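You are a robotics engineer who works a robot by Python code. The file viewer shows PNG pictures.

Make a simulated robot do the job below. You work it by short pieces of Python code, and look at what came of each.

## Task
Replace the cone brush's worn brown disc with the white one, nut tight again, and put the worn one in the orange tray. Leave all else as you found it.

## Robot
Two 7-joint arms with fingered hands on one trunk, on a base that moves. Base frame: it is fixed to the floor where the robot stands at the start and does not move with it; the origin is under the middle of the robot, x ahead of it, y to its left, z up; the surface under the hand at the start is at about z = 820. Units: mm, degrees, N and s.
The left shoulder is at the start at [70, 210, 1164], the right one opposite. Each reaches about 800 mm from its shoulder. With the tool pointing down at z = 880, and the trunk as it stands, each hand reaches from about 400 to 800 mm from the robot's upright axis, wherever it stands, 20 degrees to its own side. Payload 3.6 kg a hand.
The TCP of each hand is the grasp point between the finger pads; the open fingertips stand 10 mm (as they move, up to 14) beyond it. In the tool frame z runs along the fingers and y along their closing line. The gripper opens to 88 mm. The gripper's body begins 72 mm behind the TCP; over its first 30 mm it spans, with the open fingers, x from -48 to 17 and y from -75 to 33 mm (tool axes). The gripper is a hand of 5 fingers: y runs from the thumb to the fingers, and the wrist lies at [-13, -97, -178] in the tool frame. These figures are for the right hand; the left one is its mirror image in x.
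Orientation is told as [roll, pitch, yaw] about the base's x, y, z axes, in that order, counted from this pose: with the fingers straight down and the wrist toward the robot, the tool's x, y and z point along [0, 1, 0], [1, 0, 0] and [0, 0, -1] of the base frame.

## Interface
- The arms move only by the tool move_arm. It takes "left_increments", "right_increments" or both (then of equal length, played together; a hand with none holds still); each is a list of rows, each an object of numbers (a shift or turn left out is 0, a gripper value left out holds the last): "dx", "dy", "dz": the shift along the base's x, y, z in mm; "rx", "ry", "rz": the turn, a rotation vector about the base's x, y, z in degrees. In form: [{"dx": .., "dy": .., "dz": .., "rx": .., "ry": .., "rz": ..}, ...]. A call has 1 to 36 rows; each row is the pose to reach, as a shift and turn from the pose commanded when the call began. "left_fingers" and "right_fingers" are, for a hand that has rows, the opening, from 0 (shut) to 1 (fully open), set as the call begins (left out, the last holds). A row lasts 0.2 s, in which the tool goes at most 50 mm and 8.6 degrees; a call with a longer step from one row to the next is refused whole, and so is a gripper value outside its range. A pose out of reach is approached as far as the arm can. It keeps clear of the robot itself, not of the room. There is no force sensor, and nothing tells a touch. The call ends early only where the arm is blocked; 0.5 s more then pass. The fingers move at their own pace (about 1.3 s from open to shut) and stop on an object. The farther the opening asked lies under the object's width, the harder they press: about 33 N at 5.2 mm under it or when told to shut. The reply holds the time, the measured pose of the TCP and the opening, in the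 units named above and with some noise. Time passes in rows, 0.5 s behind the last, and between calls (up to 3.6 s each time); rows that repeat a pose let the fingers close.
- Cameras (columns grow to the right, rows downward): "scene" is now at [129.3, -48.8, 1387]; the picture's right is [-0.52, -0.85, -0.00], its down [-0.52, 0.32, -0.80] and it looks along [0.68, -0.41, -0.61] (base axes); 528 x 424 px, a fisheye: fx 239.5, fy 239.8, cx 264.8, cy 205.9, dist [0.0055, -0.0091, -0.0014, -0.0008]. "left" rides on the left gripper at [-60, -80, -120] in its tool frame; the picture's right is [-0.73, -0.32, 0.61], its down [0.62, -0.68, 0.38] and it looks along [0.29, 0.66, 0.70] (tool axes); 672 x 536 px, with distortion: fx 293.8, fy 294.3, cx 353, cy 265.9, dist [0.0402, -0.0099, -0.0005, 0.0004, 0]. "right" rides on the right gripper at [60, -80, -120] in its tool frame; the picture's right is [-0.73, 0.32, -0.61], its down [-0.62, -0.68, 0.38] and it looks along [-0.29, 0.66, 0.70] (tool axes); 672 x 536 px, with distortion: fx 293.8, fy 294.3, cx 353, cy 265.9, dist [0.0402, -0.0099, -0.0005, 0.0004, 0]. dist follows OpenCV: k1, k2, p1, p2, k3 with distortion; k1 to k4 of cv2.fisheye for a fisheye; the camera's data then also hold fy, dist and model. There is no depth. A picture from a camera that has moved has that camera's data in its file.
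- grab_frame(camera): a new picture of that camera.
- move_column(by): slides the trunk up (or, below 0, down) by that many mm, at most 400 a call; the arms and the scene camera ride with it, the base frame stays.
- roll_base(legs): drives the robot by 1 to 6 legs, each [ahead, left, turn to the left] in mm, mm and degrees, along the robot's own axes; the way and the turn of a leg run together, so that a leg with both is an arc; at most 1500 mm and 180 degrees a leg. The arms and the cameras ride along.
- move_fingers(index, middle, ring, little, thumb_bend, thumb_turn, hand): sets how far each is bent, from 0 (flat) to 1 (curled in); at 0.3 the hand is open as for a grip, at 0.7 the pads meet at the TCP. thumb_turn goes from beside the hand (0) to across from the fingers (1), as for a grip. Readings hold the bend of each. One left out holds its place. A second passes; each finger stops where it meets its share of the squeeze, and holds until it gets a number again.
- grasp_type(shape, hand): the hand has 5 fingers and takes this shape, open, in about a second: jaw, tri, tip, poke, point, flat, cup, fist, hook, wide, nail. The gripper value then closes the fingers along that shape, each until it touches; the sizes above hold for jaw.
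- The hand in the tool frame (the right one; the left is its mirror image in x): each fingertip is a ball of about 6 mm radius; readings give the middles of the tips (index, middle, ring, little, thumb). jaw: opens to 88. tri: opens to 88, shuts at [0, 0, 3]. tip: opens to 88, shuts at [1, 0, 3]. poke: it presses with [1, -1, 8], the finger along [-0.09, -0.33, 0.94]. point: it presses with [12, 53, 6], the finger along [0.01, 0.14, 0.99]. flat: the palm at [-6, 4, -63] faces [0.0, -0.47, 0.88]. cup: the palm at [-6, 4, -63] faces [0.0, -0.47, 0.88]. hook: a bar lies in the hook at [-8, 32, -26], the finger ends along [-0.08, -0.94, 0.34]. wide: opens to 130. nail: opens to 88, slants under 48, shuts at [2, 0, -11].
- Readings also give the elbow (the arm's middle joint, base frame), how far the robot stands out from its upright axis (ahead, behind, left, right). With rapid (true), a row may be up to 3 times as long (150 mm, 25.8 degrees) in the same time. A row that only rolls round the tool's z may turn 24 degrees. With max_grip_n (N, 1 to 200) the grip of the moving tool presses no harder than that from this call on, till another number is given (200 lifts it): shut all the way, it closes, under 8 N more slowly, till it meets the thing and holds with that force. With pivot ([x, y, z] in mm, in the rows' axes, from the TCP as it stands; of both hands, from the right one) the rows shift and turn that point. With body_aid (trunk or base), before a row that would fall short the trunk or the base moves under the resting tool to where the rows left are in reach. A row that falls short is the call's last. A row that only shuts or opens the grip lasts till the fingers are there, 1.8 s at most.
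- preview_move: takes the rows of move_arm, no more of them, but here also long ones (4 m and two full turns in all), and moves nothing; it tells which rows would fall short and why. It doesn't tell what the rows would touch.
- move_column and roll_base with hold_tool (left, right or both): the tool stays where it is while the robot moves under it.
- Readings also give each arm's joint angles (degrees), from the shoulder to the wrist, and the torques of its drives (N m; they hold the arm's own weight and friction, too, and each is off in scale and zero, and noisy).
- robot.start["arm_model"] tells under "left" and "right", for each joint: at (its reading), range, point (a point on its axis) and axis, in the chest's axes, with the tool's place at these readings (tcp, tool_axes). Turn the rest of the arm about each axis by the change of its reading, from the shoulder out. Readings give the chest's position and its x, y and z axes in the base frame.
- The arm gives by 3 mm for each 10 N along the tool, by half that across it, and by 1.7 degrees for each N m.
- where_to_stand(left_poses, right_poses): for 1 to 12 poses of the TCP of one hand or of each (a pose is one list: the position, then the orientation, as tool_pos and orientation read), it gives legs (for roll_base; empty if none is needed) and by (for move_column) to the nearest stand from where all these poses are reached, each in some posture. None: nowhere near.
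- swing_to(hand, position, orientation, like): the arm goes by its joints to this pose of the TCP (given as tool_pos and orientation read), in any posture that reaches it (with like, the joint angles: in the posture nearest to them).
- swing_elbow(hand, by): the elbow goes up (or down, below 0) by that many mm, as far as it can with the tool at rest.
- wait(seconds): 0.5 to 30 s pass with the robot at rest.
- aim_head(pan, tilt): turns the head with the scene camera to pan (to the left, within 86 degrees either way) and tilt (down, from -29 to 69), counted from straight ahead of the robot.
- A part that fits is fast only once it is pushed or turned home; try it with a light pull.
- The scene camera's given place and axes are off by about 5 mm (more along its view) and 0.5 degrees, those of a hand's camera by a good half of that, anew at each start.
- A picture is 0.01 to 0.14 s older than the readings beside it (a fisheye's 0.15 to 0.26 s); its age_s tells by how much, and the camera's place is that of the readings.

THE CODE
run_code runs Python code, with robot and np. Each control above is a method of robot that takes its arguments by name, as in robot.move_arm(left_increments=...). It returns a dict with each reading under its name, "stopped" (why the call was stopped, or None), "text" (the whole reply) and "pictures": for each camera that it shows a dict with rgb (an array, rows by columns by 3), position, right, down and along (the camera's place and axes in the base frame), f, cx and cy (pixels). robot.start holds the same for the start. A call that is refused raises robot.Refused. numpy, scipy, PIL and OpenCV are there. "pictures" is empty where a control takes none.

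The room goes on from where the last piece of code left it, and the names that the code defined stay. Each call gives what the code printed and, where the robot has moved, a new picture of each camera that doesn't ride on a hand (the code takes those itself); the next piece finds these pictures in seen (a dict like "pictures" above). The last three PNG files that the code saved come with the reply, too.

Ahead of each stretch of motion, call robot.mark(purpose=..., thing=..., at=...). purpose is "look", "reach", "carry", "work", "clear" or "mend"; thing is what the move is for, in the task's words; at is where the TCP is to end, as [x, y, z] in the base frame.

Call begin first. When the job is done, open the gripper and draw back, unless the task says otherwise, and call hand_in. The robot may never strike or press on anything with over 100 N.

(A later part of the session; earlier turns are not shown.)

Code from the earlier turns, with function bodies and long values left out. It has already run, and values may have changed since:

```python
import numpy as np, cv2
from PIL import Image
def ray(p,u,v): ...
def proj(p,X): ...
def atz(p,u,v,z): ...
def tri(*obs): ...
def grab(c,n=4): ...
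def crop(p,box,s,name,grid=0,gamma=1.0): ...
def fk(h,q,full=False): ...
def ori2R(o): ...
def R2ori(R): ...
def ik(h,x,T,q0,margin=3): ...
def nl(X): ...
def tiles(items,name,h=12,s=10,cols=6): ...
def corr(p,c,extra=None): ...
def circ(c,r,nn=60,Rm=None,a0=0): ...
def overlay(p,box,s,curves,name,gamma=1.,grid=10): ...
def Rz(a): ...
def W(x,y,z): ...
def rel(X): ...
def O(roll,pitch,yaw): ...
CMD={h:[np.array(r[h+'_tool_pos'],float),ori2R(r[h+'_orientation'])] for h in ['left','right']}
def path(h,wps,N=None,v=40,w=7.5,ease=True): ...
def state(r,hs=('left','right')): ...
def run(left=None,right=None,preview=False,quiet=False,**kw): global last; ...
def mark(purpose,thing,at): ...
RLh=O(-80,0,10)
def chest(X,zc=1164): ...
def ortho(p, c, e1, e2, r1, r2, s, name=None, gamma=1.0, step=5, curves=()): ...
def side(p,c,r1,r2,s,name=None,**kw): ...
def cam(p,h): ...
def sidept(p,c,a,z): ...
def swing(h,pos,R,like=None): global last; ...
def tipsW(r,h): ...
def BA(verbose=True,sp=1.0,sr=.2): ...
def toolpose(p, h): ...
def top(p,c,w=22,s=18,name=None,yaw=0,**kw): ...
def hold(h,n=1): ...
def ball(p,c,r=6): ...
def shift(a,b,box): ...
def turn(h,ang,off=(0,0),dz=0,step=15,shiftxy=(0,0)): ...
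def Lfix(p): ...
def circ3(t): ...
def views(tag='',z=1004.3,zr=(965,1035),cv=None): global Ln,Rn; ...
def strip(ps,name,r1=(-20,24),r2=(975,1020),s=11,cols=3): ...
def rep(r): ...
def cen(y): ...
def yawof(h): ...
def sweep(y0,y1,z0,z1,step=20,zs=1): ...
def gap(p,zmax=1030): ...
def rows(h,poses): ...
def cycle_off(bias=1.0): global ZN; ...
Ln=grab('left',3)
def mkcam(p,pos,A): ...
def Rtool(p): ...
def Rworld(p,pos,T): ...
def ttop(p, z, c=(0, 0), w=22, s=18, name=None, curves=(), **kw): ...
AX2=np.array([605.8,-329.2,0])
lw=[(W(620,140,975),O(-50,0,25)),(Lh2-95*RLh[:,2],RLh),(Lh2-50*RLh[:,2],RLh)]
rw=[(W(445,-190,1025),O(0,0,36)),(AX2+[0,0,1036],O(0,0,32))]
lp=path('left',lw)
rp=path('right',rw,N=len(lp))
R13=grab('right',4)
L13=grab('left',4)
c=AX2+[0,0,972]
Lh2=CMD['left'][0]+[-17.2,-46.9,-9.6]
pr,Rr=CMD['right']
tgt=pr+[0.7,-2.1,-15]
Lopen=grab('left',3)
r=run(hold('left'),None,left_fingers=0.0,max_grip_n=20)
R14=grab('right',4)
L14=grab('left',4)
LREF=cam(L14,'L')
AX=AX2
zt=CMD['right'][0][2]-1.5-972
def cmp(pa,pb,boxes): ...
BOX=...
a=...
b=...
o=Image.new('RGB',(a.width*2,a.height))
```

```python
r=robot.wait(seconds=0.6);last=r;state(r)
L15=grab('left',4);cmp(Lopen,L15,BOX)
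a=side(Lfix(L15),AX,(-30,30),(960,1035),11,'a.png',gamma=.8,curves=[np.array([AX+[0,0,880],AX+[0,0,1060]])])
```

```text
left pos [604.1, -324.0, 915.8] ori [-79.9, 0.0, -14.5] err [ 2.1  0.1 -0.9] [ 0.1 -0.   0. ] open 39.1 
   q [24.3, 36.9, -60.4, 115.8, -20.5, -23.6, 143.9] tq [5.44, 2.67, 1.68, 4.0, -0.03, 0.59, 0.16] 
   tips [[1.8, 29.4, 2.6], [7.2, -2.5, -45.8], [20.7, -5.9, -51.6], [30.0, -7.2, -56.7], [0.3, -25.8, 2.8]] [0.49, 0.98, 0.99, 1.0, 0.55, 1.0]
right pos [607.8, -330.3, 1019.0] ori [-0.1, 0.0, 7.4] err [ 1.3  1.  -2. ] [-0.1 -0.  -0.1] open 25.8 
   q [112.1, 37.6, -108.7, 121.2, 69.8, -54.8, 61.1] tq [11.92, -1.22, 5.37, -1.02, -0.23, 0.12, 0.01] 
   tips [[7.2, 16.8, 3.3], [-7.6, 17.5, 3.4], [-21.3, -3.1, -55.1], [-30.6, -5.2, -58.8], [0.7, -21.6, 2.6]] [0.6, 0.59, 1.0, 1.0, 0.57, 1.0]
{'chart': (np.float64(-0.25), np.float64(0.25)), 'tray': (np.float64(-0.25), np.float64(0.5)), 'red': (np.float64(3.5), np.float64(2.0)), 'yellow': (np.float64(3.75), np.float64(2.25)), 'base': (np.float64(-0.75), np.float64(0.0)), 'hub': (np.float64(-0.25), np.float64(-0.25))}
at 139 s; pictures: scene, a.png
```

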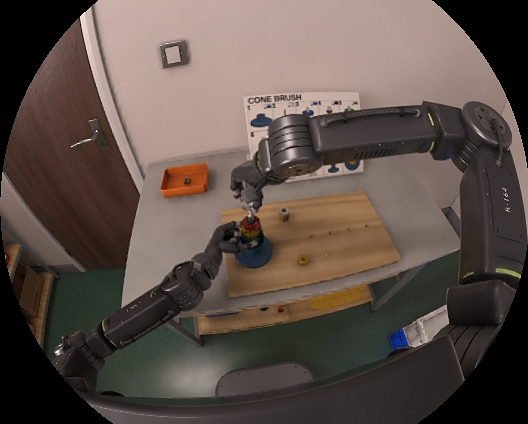

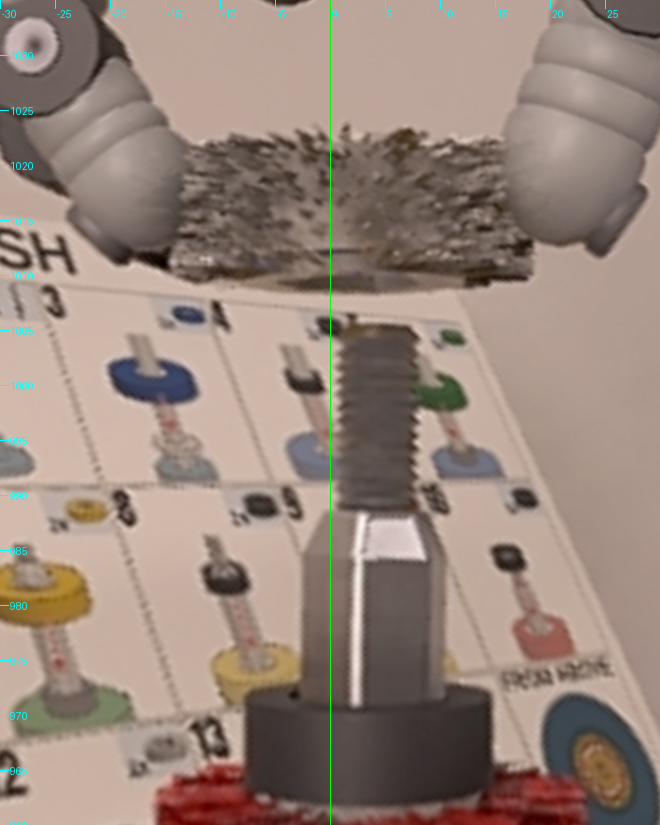

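```python
pl,Rl=CMD['left'];pr,Rr=CMD['right']
tgt=pr+2.3*Rr[:,0]+[0,0,-1.5]
mark('carry','white disc (line up over the stud)',tgt)
r=run([(pl+1.4*np.array([.92,.38,0]),Rl)],[(tgt,Rr)])
R16=grab('right',4);L16=grab('left',4);cmp(Lopen,L16,BOX)
def shaft(c,ang,sg=1,ztop=1005.3):
    # c: axis point at the stud's top; sg=+1 if z is up, -1 in the tool frame
    f=lambda z: np.array(c)+[0,0,sg*(z-ztop)]
    cs=[circ(f(971.7),11.2),circ(f(963.7),11.2),circ(f(984.3),6.6,6,a0=ang),circ(f(988.4),4.9,6,a0=ang),circ(f(971.7),6.6,6,a0=ang),circ(f(1005.3),3.2)]
    return cs
side(Lfix(L16),AX,(-30,30),(960,1035),11,'a.png',gamma=.8,curves=[np.array([AX+[0,0,880],AX+[0,0,1060]])])
zt=1018-1005.3
overlay(Rtool(R16),(275,295,375,375),13,shaft([0,0,zt],0,-1),'b.png',.7)
```

```text
left pos [605.6, -323.0, 915.0] ori [-79.9, 0.0, -14.5] err [ 2.3  0.6 -1.7] [ 0.1 -0.   0. ] open 38.9 
   q [24.4, 37.0, -60.3, 115.6, -20.4, -23.3, 144.0] tq [5.49, 4.29, 1.52, 3.93, 0.01, 0.49, 0.07] 
   tips [[1.8, 29.4, 2.6], [6.9, -2.4, -49.1], [21.3, -5.6, -53.7], [30.7, -4.6, -58.6], [0.4, -26.3, 2.0]] [0.49, 1.0, 1.0, 1.0, 0.55, 1.0]
right pos [607.8, -327.4, 1018.2] ori [-0.1, 0.0, 7.4] err [ 1.6  1.6 -1.3] [-0.1 -0.  -0.1] open 25.5 
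   q [112.0, 37.3, -108.7, 121.2, 69.5, -54.9, 61.6] tq [11.75, -1.4, 5.35, -0.95, -0.27, 0.12, 0.01] 
   tips [[7.2, 16.8, 3.3], [-7.6, 17.5, 3.4], [-21.3, -3.1, -55.1], [-30.6, -5.2, -58.8], [0.5, -21.4, 2.6]] [0.6, 0.59, 1.0, 1.0, 0.57, 1.0]
{'chart': (np.float64(0.5), np.float64(0.75)), 'tray': (np.float64(0.5), np.float64(1.0)), 'red': (np.float64(2.5), np.float64(1.75)), 'yellow': (np.float64(2.75), np.float64(2.25)), 'base': (np.float64(1.25), np.float64(2.5)), 'hub': (np.float64(1.75), np.float64(1.25))}
at 140 s; pictures: scene, a.png, b.png
```

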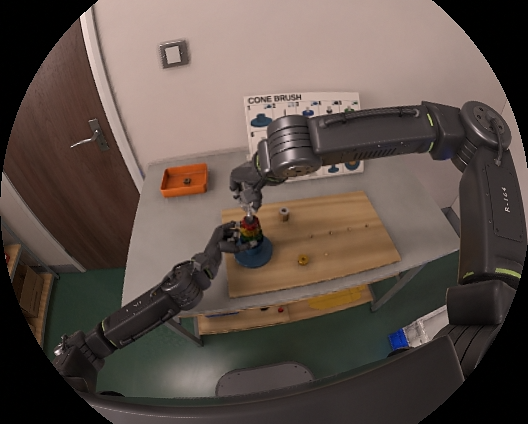

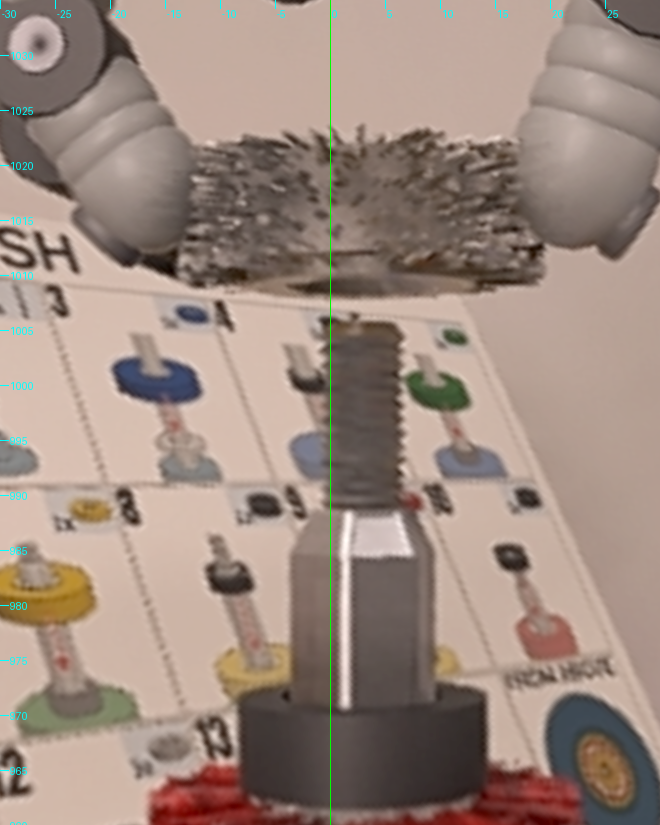

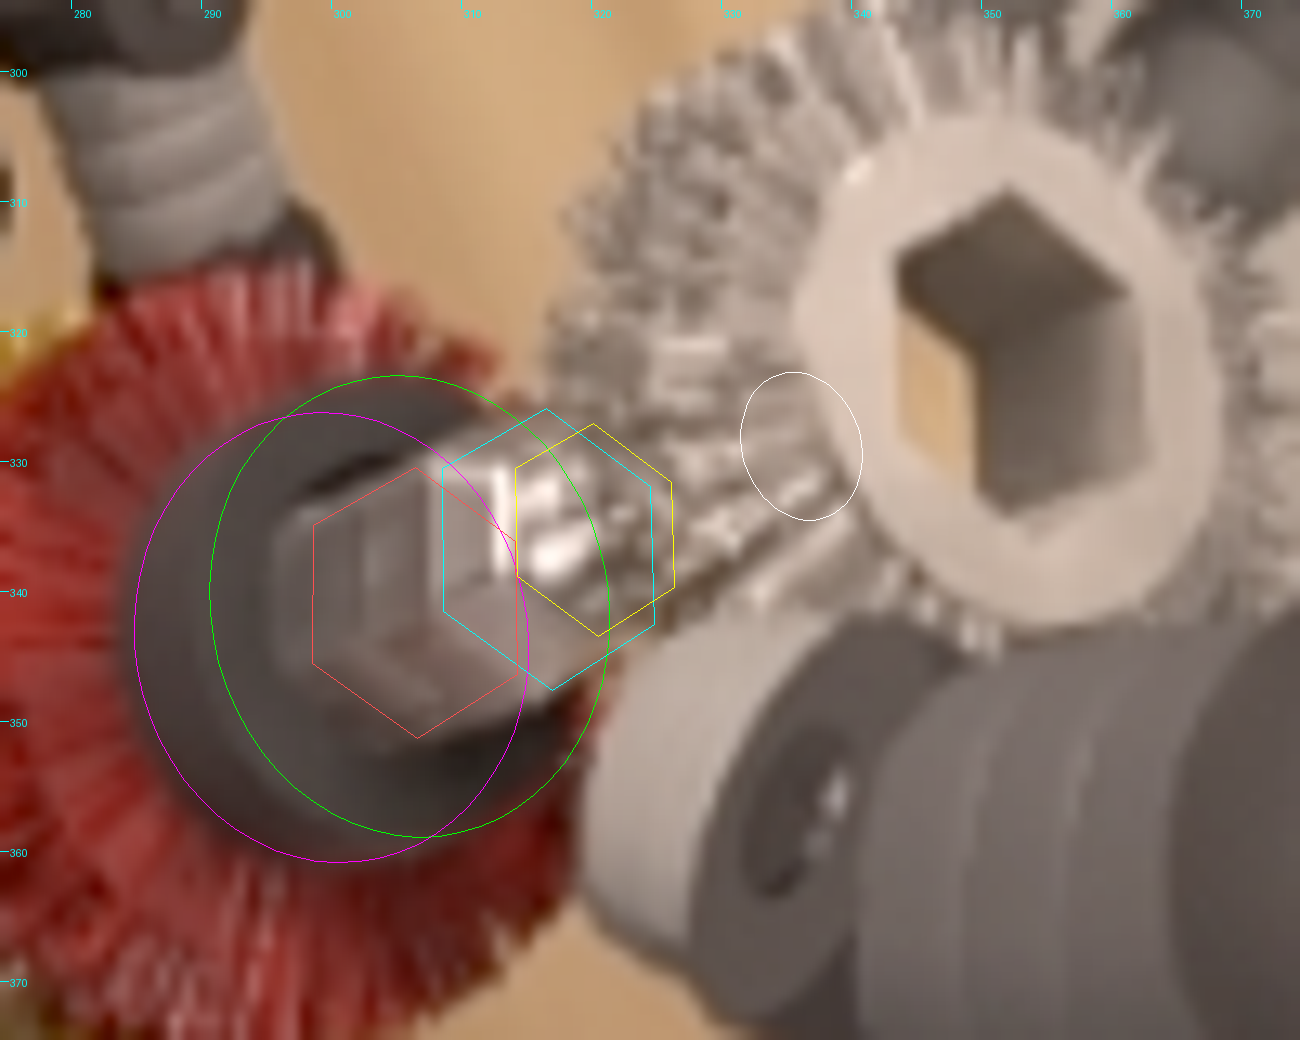

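```python
LREF=cam(L16,'L')
AX=np.array([604.6,-329.0,0])
def views(z=-2,zr=(960,1035),cv=()):
    global Rn,Ln
    Rn=grab('right',3);Ln=grab('left',3)
    a=side(Lfix(Ln),AX,(-33,37),zr,11,gamma=.8)
    b=ttop(Rn,z,w=25,s=15,curves=[circ([0,0,z],7,6),circ([0,0,z],14)]+list(cv),gamma=.8)
    o=Image.new('RGB',(a.width+b.width,max(a.height,b.height)));o.paste(a,(0,0));o.paste(b,(a.width,0));o.save('v.png')
pr,Rr=CMD['right'];pr=pr+0.5*Rr[:,0]
mark('carry','white disc (onto the shaft)',pr+[0,0,-37.6])
r=run(None,[(pr+[0,0,-d],Rr) for d in (3,9,15,20,23)],quiet=True);rep(r)
views()
```

```text
141.2 [-0.1, 0.0, 7.4] err [ 1.9  0.4 -1. ] 25.5 [[7.2, 16.8, 3.3], [-7.6, 17.5, 3.4], [0.5, -21.4, 2.6]] (array([-1.1, -1.4]), 20.0) [-0.35, 0.13, 0.05] [-0.01, 0.4, 0.08]
at 141 s; pictures: scene, v.png
```

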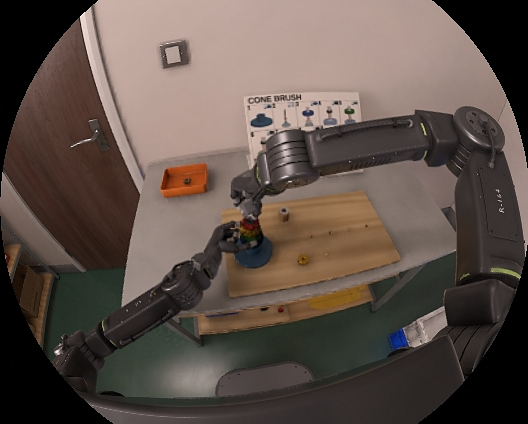

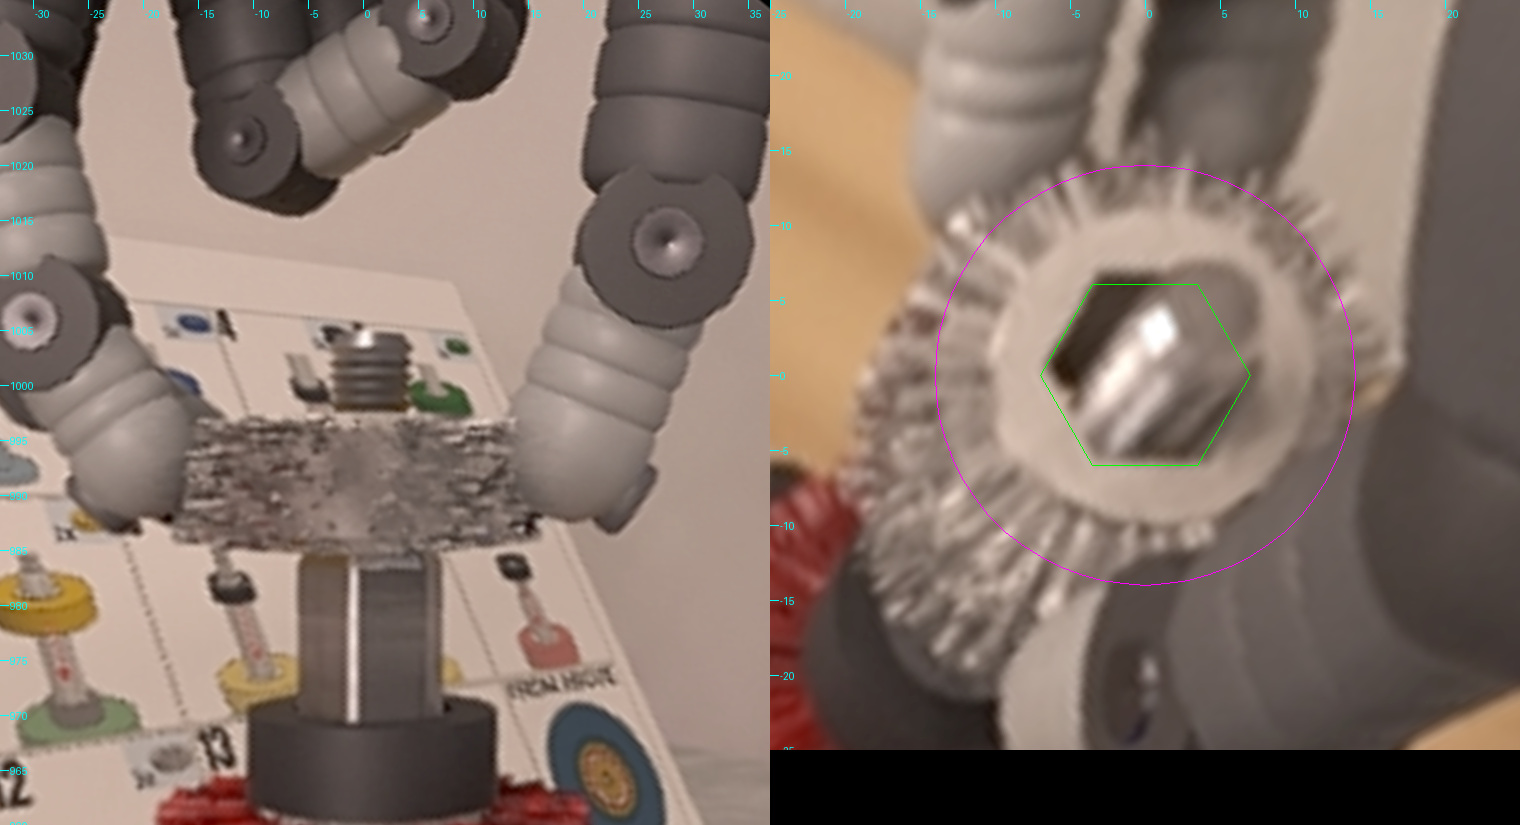

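```python
pr,Rr=CMD['right'];pr=pr-0.8*Rr[:,1]
mark('work','white disc (press home on the spacer)',pr+[0,0,-16.3])
r=run(None,[(pr+[0,0,-d],Rr) for d in (1,3,6,10,13.5,16.3)],quiet=True);rep(r);print(r['right_joint torques'],r['left_joint torques'])
views(zr=(950,1020))
```

```text
143.0 [-0.1, -0.1, 7.6] err [1.3 2.7 0.4] 25.3 [[7.4, 16.2, 3.7], [-7.3, 19.6, 3.1], [0.9, -21.4, 3.2]] (array([-4.4, -1.1]), 20.9) [-0.14, -0.32, -0.05] [0.07, 0.24, -0.03]
[10.16, -0.93, 3.68, -0.88, -0.14, -0.32, -0.05] [5.01, 3.85, 2.06, 3.35, 0.07, 0.24, -0.03]
at 143 s; pictures: scene, v.png
```

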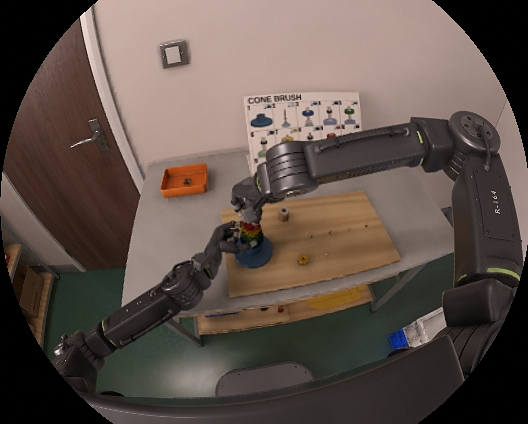

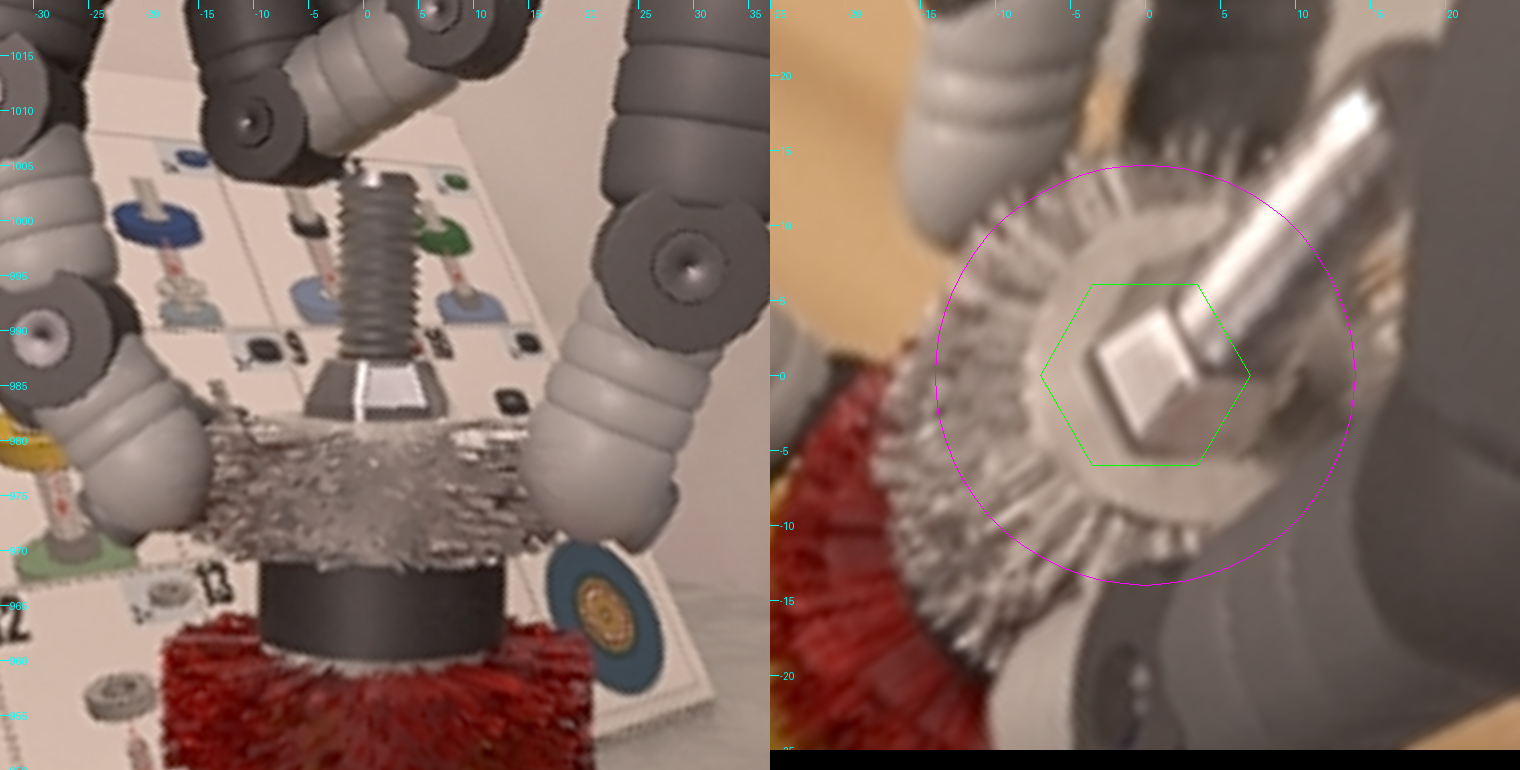

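```python
pr,Rr=CMD['right'];print(pr)
DISCPOSE=[pr.copy(),Rr.copy()]
mark('clear','white disc',pr+[0,0,45])
r=run(None,hold('right')+[(pr-1.0*Rr[:,0]+[0,0,d],Rr) for d in (5,18)],right_fingers=0.52,quiet=True)
Rd=grab('right',3);Ld_=grab('left',3)
HP=np.array([647.4,-465.2,0])
mark('reach','washer',HP+[0,0,871.5])
p1=CMD['right'][0]
r=run(None,path('right',[(np.r_[p1[:2],1025],Rr),(W(515,-100,1022),O(0,0,36)),(HP+[0,0,930],O(0,0,40)),(HP+[0,0,884],O(0,0,40))],v=35),right_fingers=0.46,quiet=True);rep(r)
R17=grab('right',4)
z=884-1.3-869.4
ttop(R17,z,w=24,s=15,name='a.png',curves=[circ([0,0,z],14),circ([0,0,z],7,6)])
side(Lfix(Ld_),AX,(-30,30),(950,1015),12,'b.png',gamma=.8)
z=pr[2]+18-1-982.3
ttop(Rd,z,w=24,s=15,name='c.png',curves=[circ([0,0,z],7,6)])
```

```text
[ 605.34137077 -328.62837534  980.2       ]
147.1 [0.2, 0.0, 15.4] err [ 0.   2.4 -3.1] 40.6 [[6.6, 25.8, 3.3], [-7.4, 26.9, 3.0], [0.5, -26.4, 2.0]] (array([-2.4,  0.4]), 27.0) [-0.08, 0.4, 0.0] [-0.09, 0.38, 0.04]
at 147 s; pictures: scene, a.png, b.png, c.png
```

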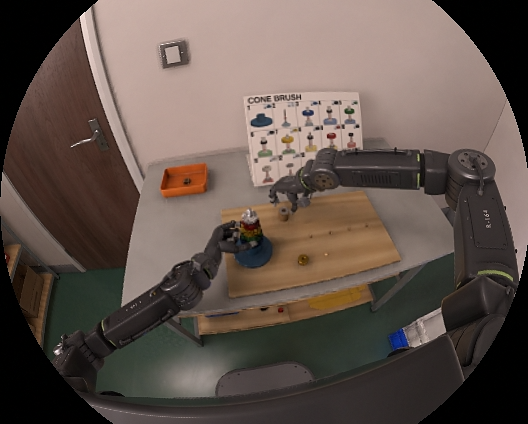

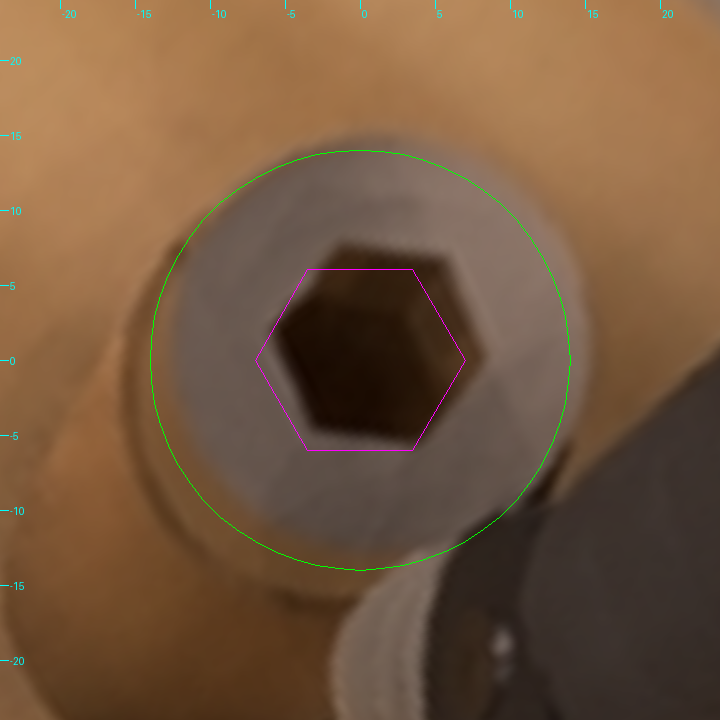

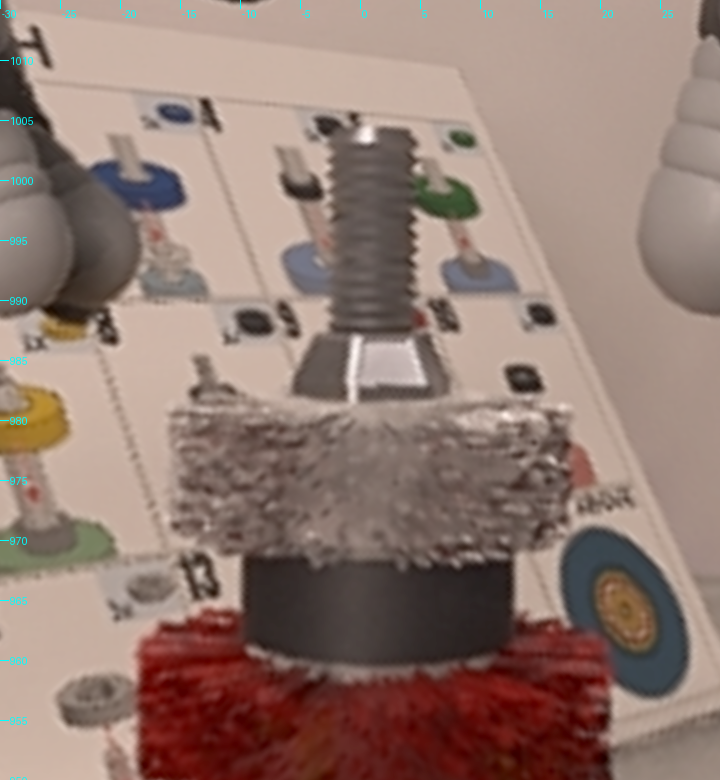

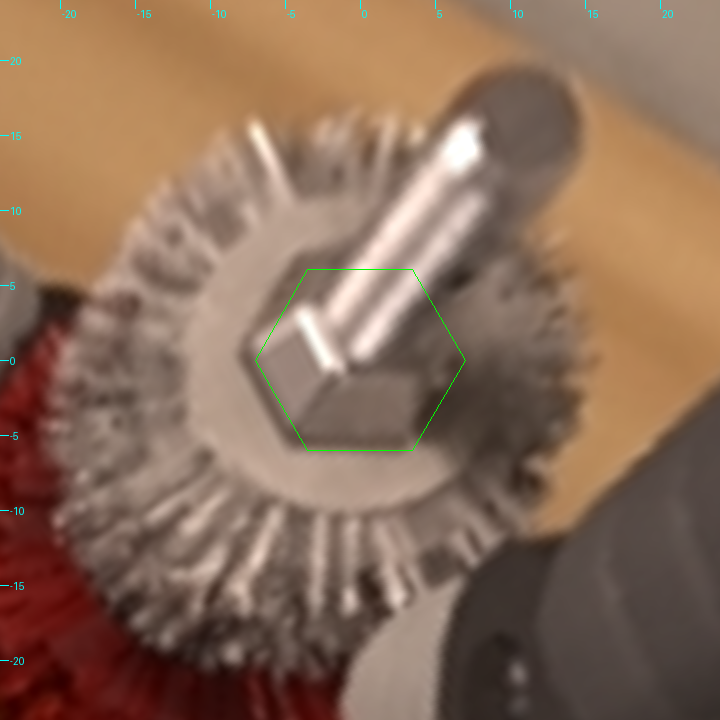

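```python
pr,Rr=CMD['right'];tgt=pr-1.0*Rr[:,0]+0.3*Rr[:,1]+[0,0,-11.7]
mark('reach','washer',tgt)
r=run(None,[(tgt+[0,0,6],Rr),(tgt+[0,0,1.5],Rr),(tgt,Rr)],quiet=True);rep(r)
Ra_=grab('right',3)
r=run(None,hold('right',2),right_fingers=0,max_grip_n=8,quiet=True);rep(r)
mark('carry','washer (back to the shaft)',AX+[0,0,1020])
r=run(None,[(tgt+[0,0,d],Rr) for d in (0.5,3,10,22)],quiet=True);rep(r)
R18=grab('right',4)
a=ttop(Ra_,0.4,w=24,s=14,curves=[circ([0,0,0.4],14),circ([0,0,0.4],7,6)]);b=ttop(R18,0.4,w=24,s=14,curves=[circ([0,0,0.4],14),circ([0,0,0.4],7,6)])
o=Image.new('RGB',(a.width*2,a.height));o.paste(a,(0,0));o.paste(b,(a.width,0));o.save('a.png')
```

```text
148.4 [0.1, 0.0, 15.4] err [-1.   2.5 -1.8] 40.6 [[6.6, 25.8, 3.3], [-7.4, 26.9, 3.0], [0.5, -26.4, 2.0]] (array([-2.4,  0.4]), 27.0) [0.02, 0.32, 0.01] [-0.03, 0.32, -0.03]
150.0 [0.1, 0.0, 15.4] err [-0.9  3.  -1.6] 22.3 [[7.0, 14.3, 3.2], [-8.3, 16.6, 3.5], [-0.2, -18.8, 2.2]] (array([-3.1, -0.8]), 18.2) [0.03, 0.31, -0.04] [-0.11, 0.54, 0.1]
151.3 [0.1, 0.1, 15.3] err [-1.3  2.2 -4.3] 16.7 [[7.2, 10.1, 3.4], [-6.8, 13.9, 2.5], [-0.1, -14.2, 2.3]] (array([-3.1, -0.1]), 14.4) [0.07, 0.27, -0.03] [-0.12, 0.49, 0.13]
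at 151 s; pictures: scene, a.png
```

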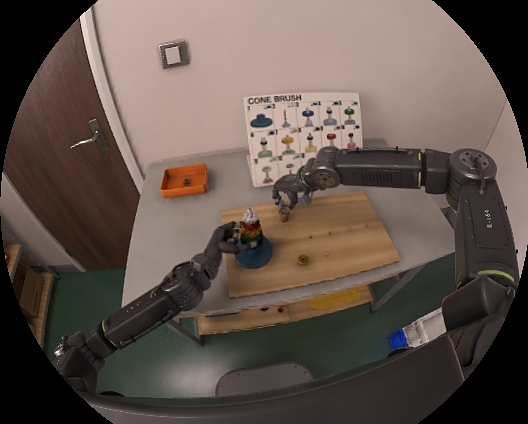

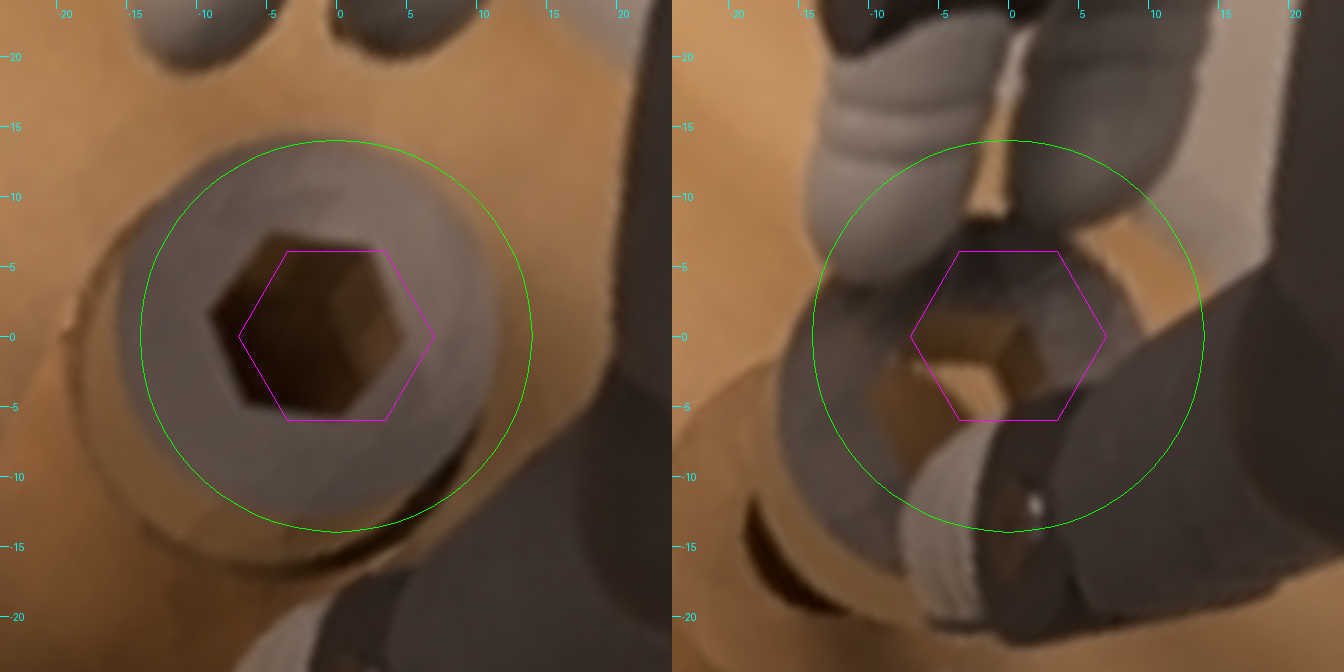

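```python
Lx=grab('left',4);Sx=grab('scene',4)
crop(R18,(270,260,400,400),8,'a.png',10,gamma=.7)
o=Image.new('RGB',(1344,536));o.paste(Image.fromarray(Lx['rgb']),(0,0));o.paste(Image.fromarray(R18['rgb']),(672,0));o.save('w.png')
ims=[ttop(R18,z,w=22,s=10,curves=[circ([0,0,z],14)],gamma=.7) for z in (4,7,10)]
o=Image.new('RGB',(1320,440));[o.paste(im,(440*i,0)) for i,im in enumerate(ims)];o.save('b.png')
```

```text
at 151 s; pictures: a.png, w.png, b.png
```

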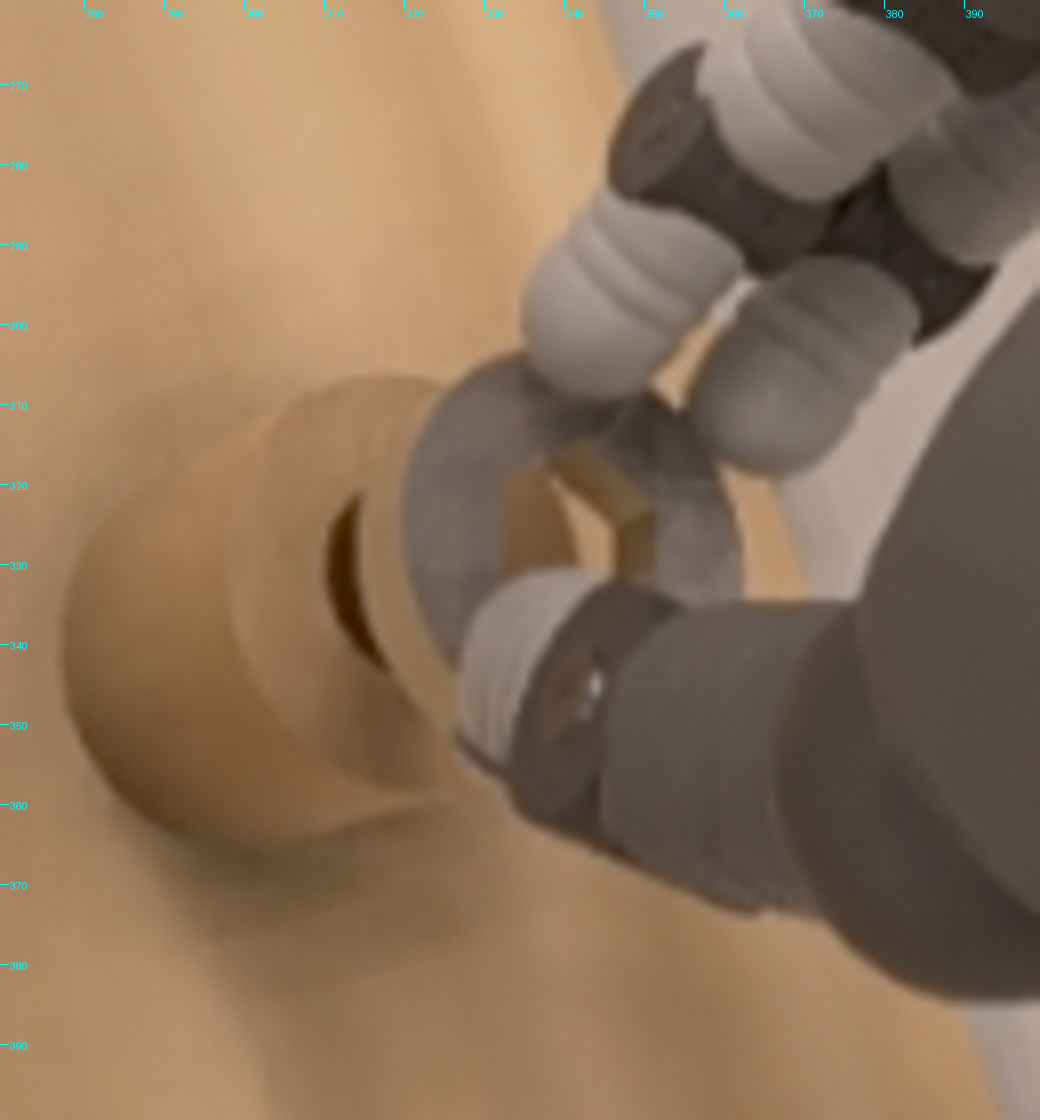

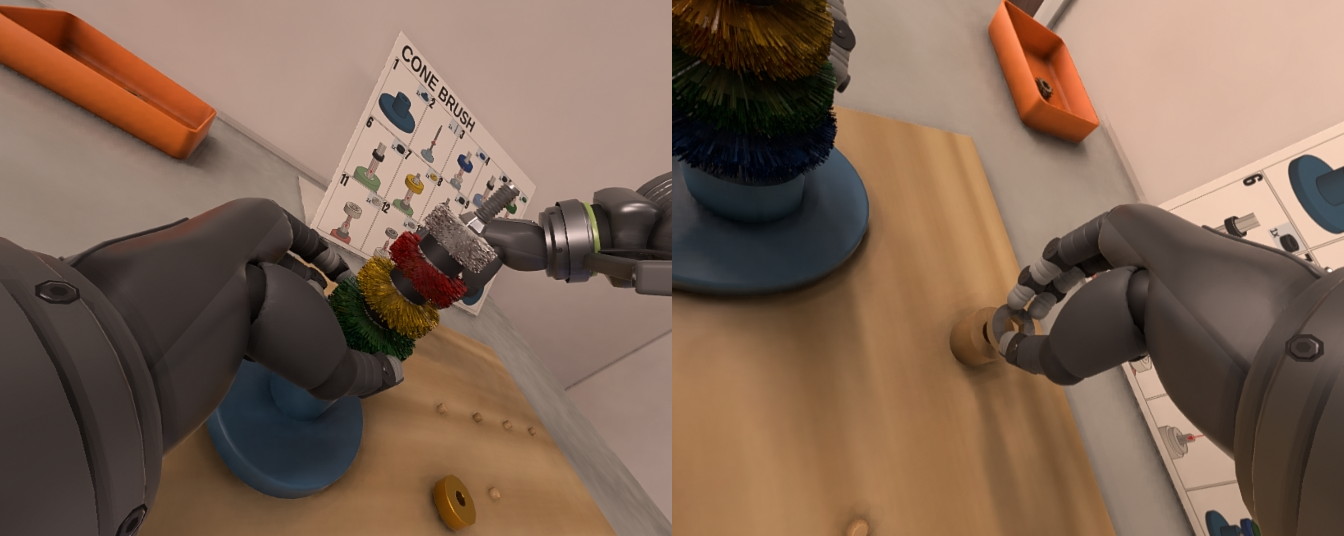

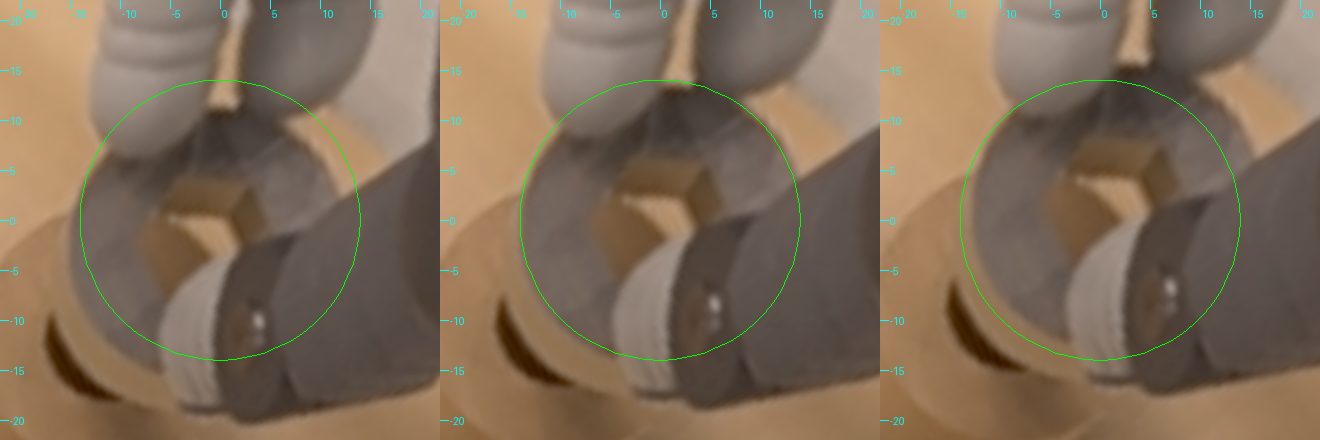

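```python
f=robot.grab_frame(camera='right');print(f['text'],f.get('taken'))
R19=grab('right',4)
crop(R19,(240,240,420,420),6,'a.png',10,gamma=.7)
crop(grab('scene',4),(255,170,335,250),12,'b.png',gamma=.8)
```

```text
taken
at 151 s; pictures: a.png, b.png
```

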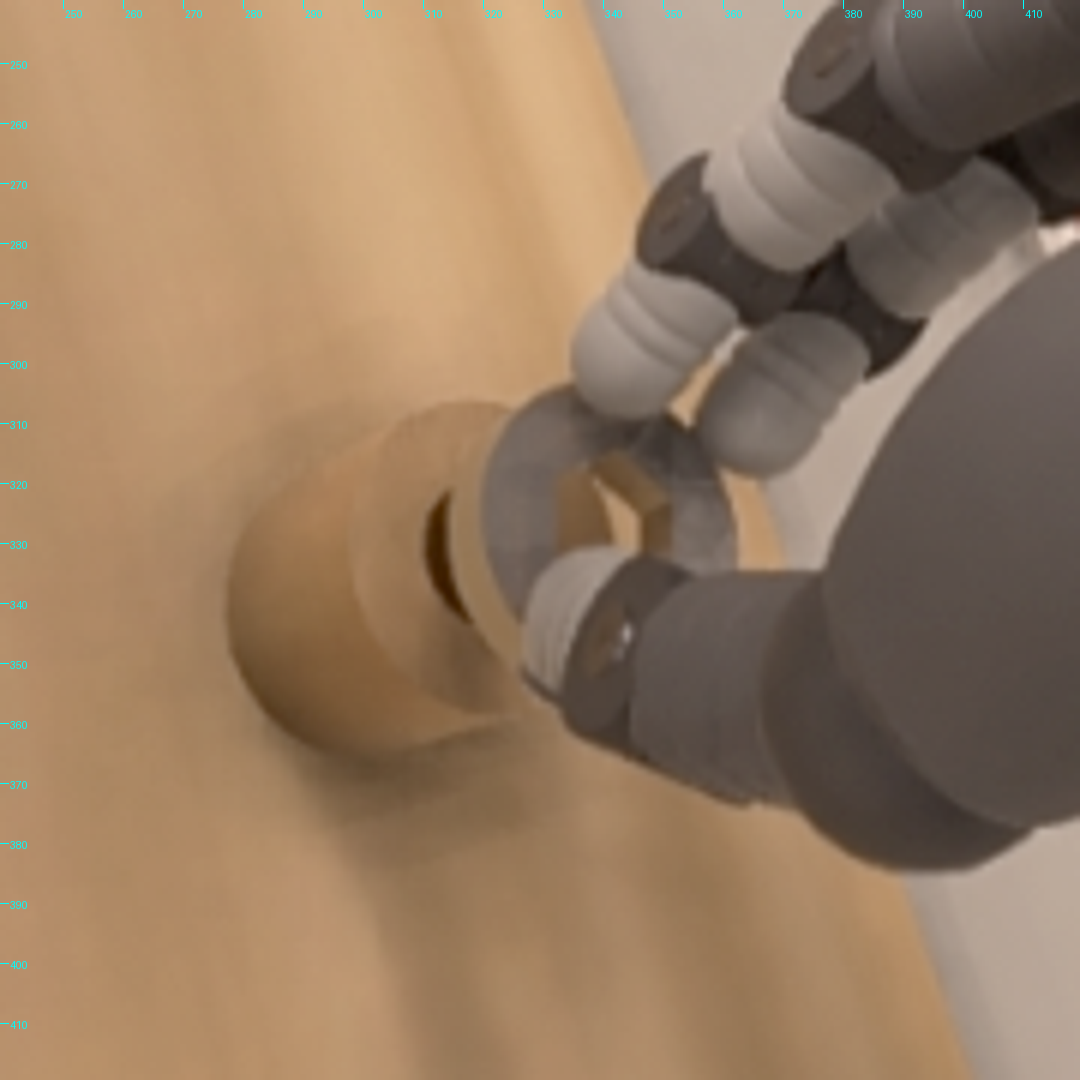

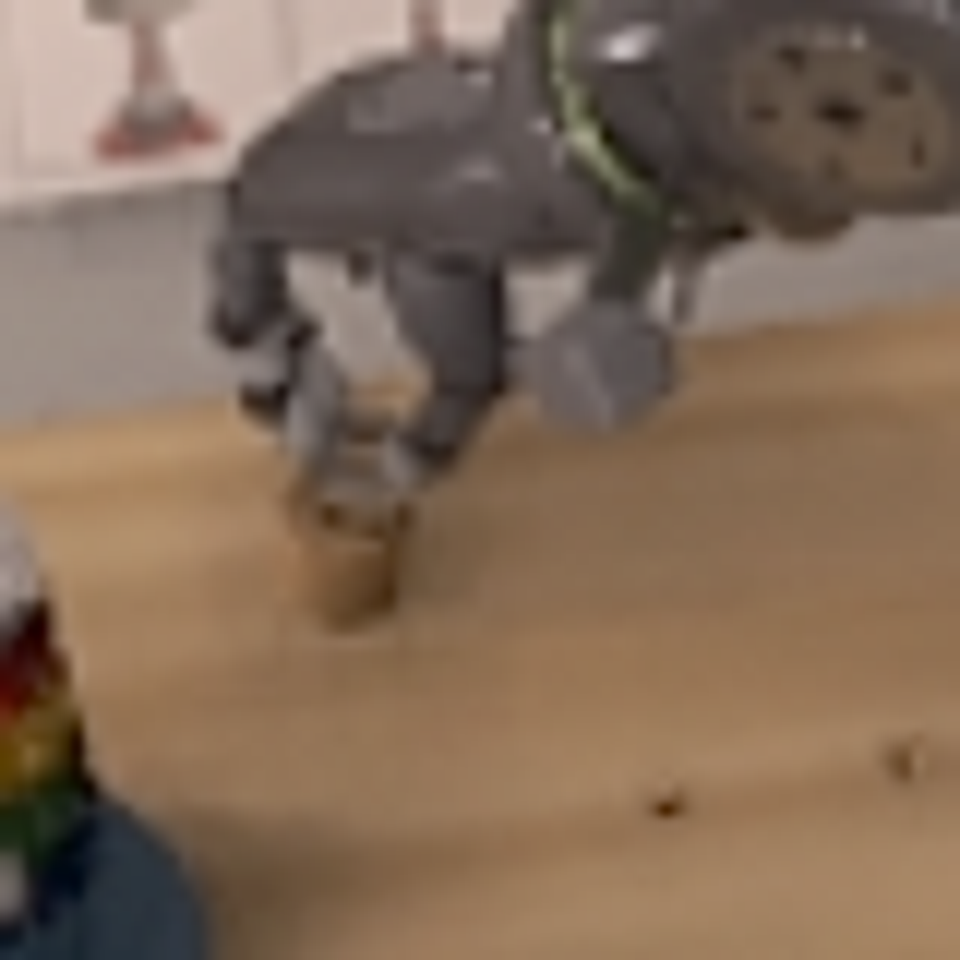

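```python
pr,Rr=CMD['right']
mark('mend','washer (set back on the post)',pr+[0,0,-12])
r=run(None,[(pr+[0,0,-10],Rr),(pr+[0,0,-12],Rr)],quiet=True);rep(r)
R20=grab('right',3)
crop(R20,(240,240,420,420),6,'a.png',10,gamma=.7)
Image.fromarray(R20['rgb']).save('b.png')
```

```text
152.1 [0.1, 0.0, 15.4] err [ 0.   0.6 -2. ] 16.7 [[7.2, 10.1, 3.4], [-6.8, 13.9, 2.5], [-0.1, -14.2, 2.3]] (array([-3.1, -0.1]), 14.4) [-0.06, 0.4, 0.04] [-0.17, 0.61, 0.11]
at 152 s; pictures: scene, a.png, b.png
```

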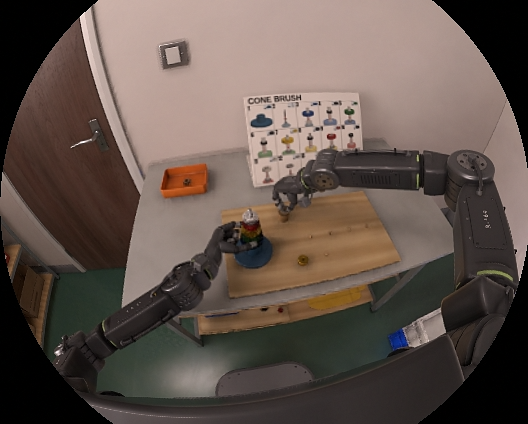

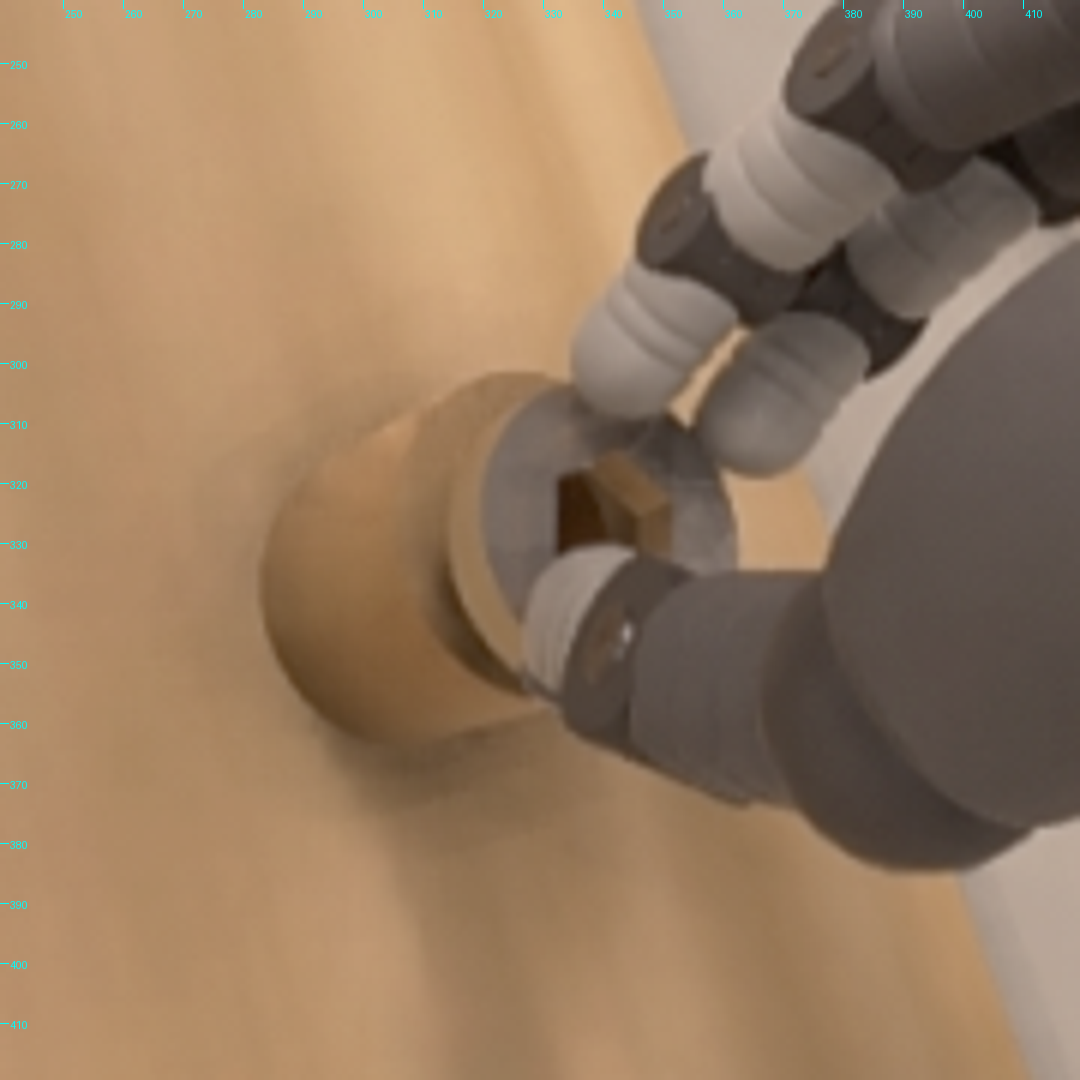

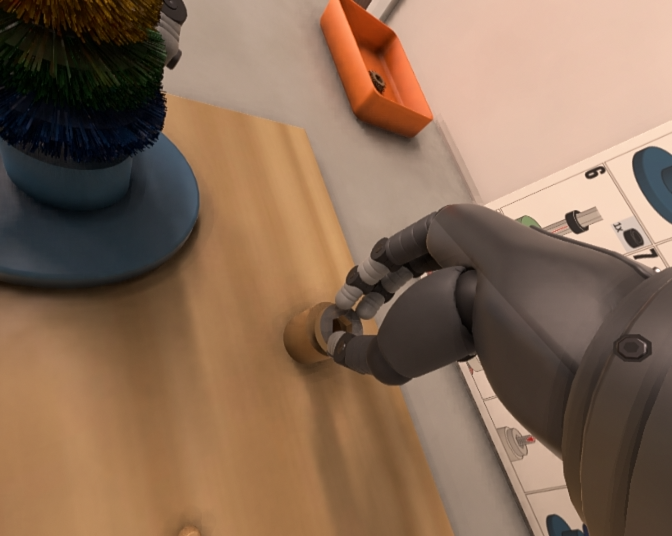

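```python
ims=[ttop(R20,z,w=24,s=14,curves=[circ([0,0,z],r_)],gamma=.7) for z,r_ in ((6.5,14),(16,16))]
o=Image.new('RGB',(1344,672));[o.paste(im,(672*i,0)) for i,im in enumerate(ims)];o.save('a.png')
ims=[ttop(p,z,w=24,s=14,curves=[circ([0,0,z],r_)],gamma=.7) for p,z,r_ in ((R18,26.5,16),(Ra_,6.5,16))]
o=Image.new('RGB',(1344,672));[o.paste(im,(672*i,0)) for i,im in enumerate(ims)];o.save('b.png')
print(CMD['right'][0])
```

```text
[ 647.95632751 -466.08345894  882.3       ]
at 152 s; pictures: a.png, b.png
```

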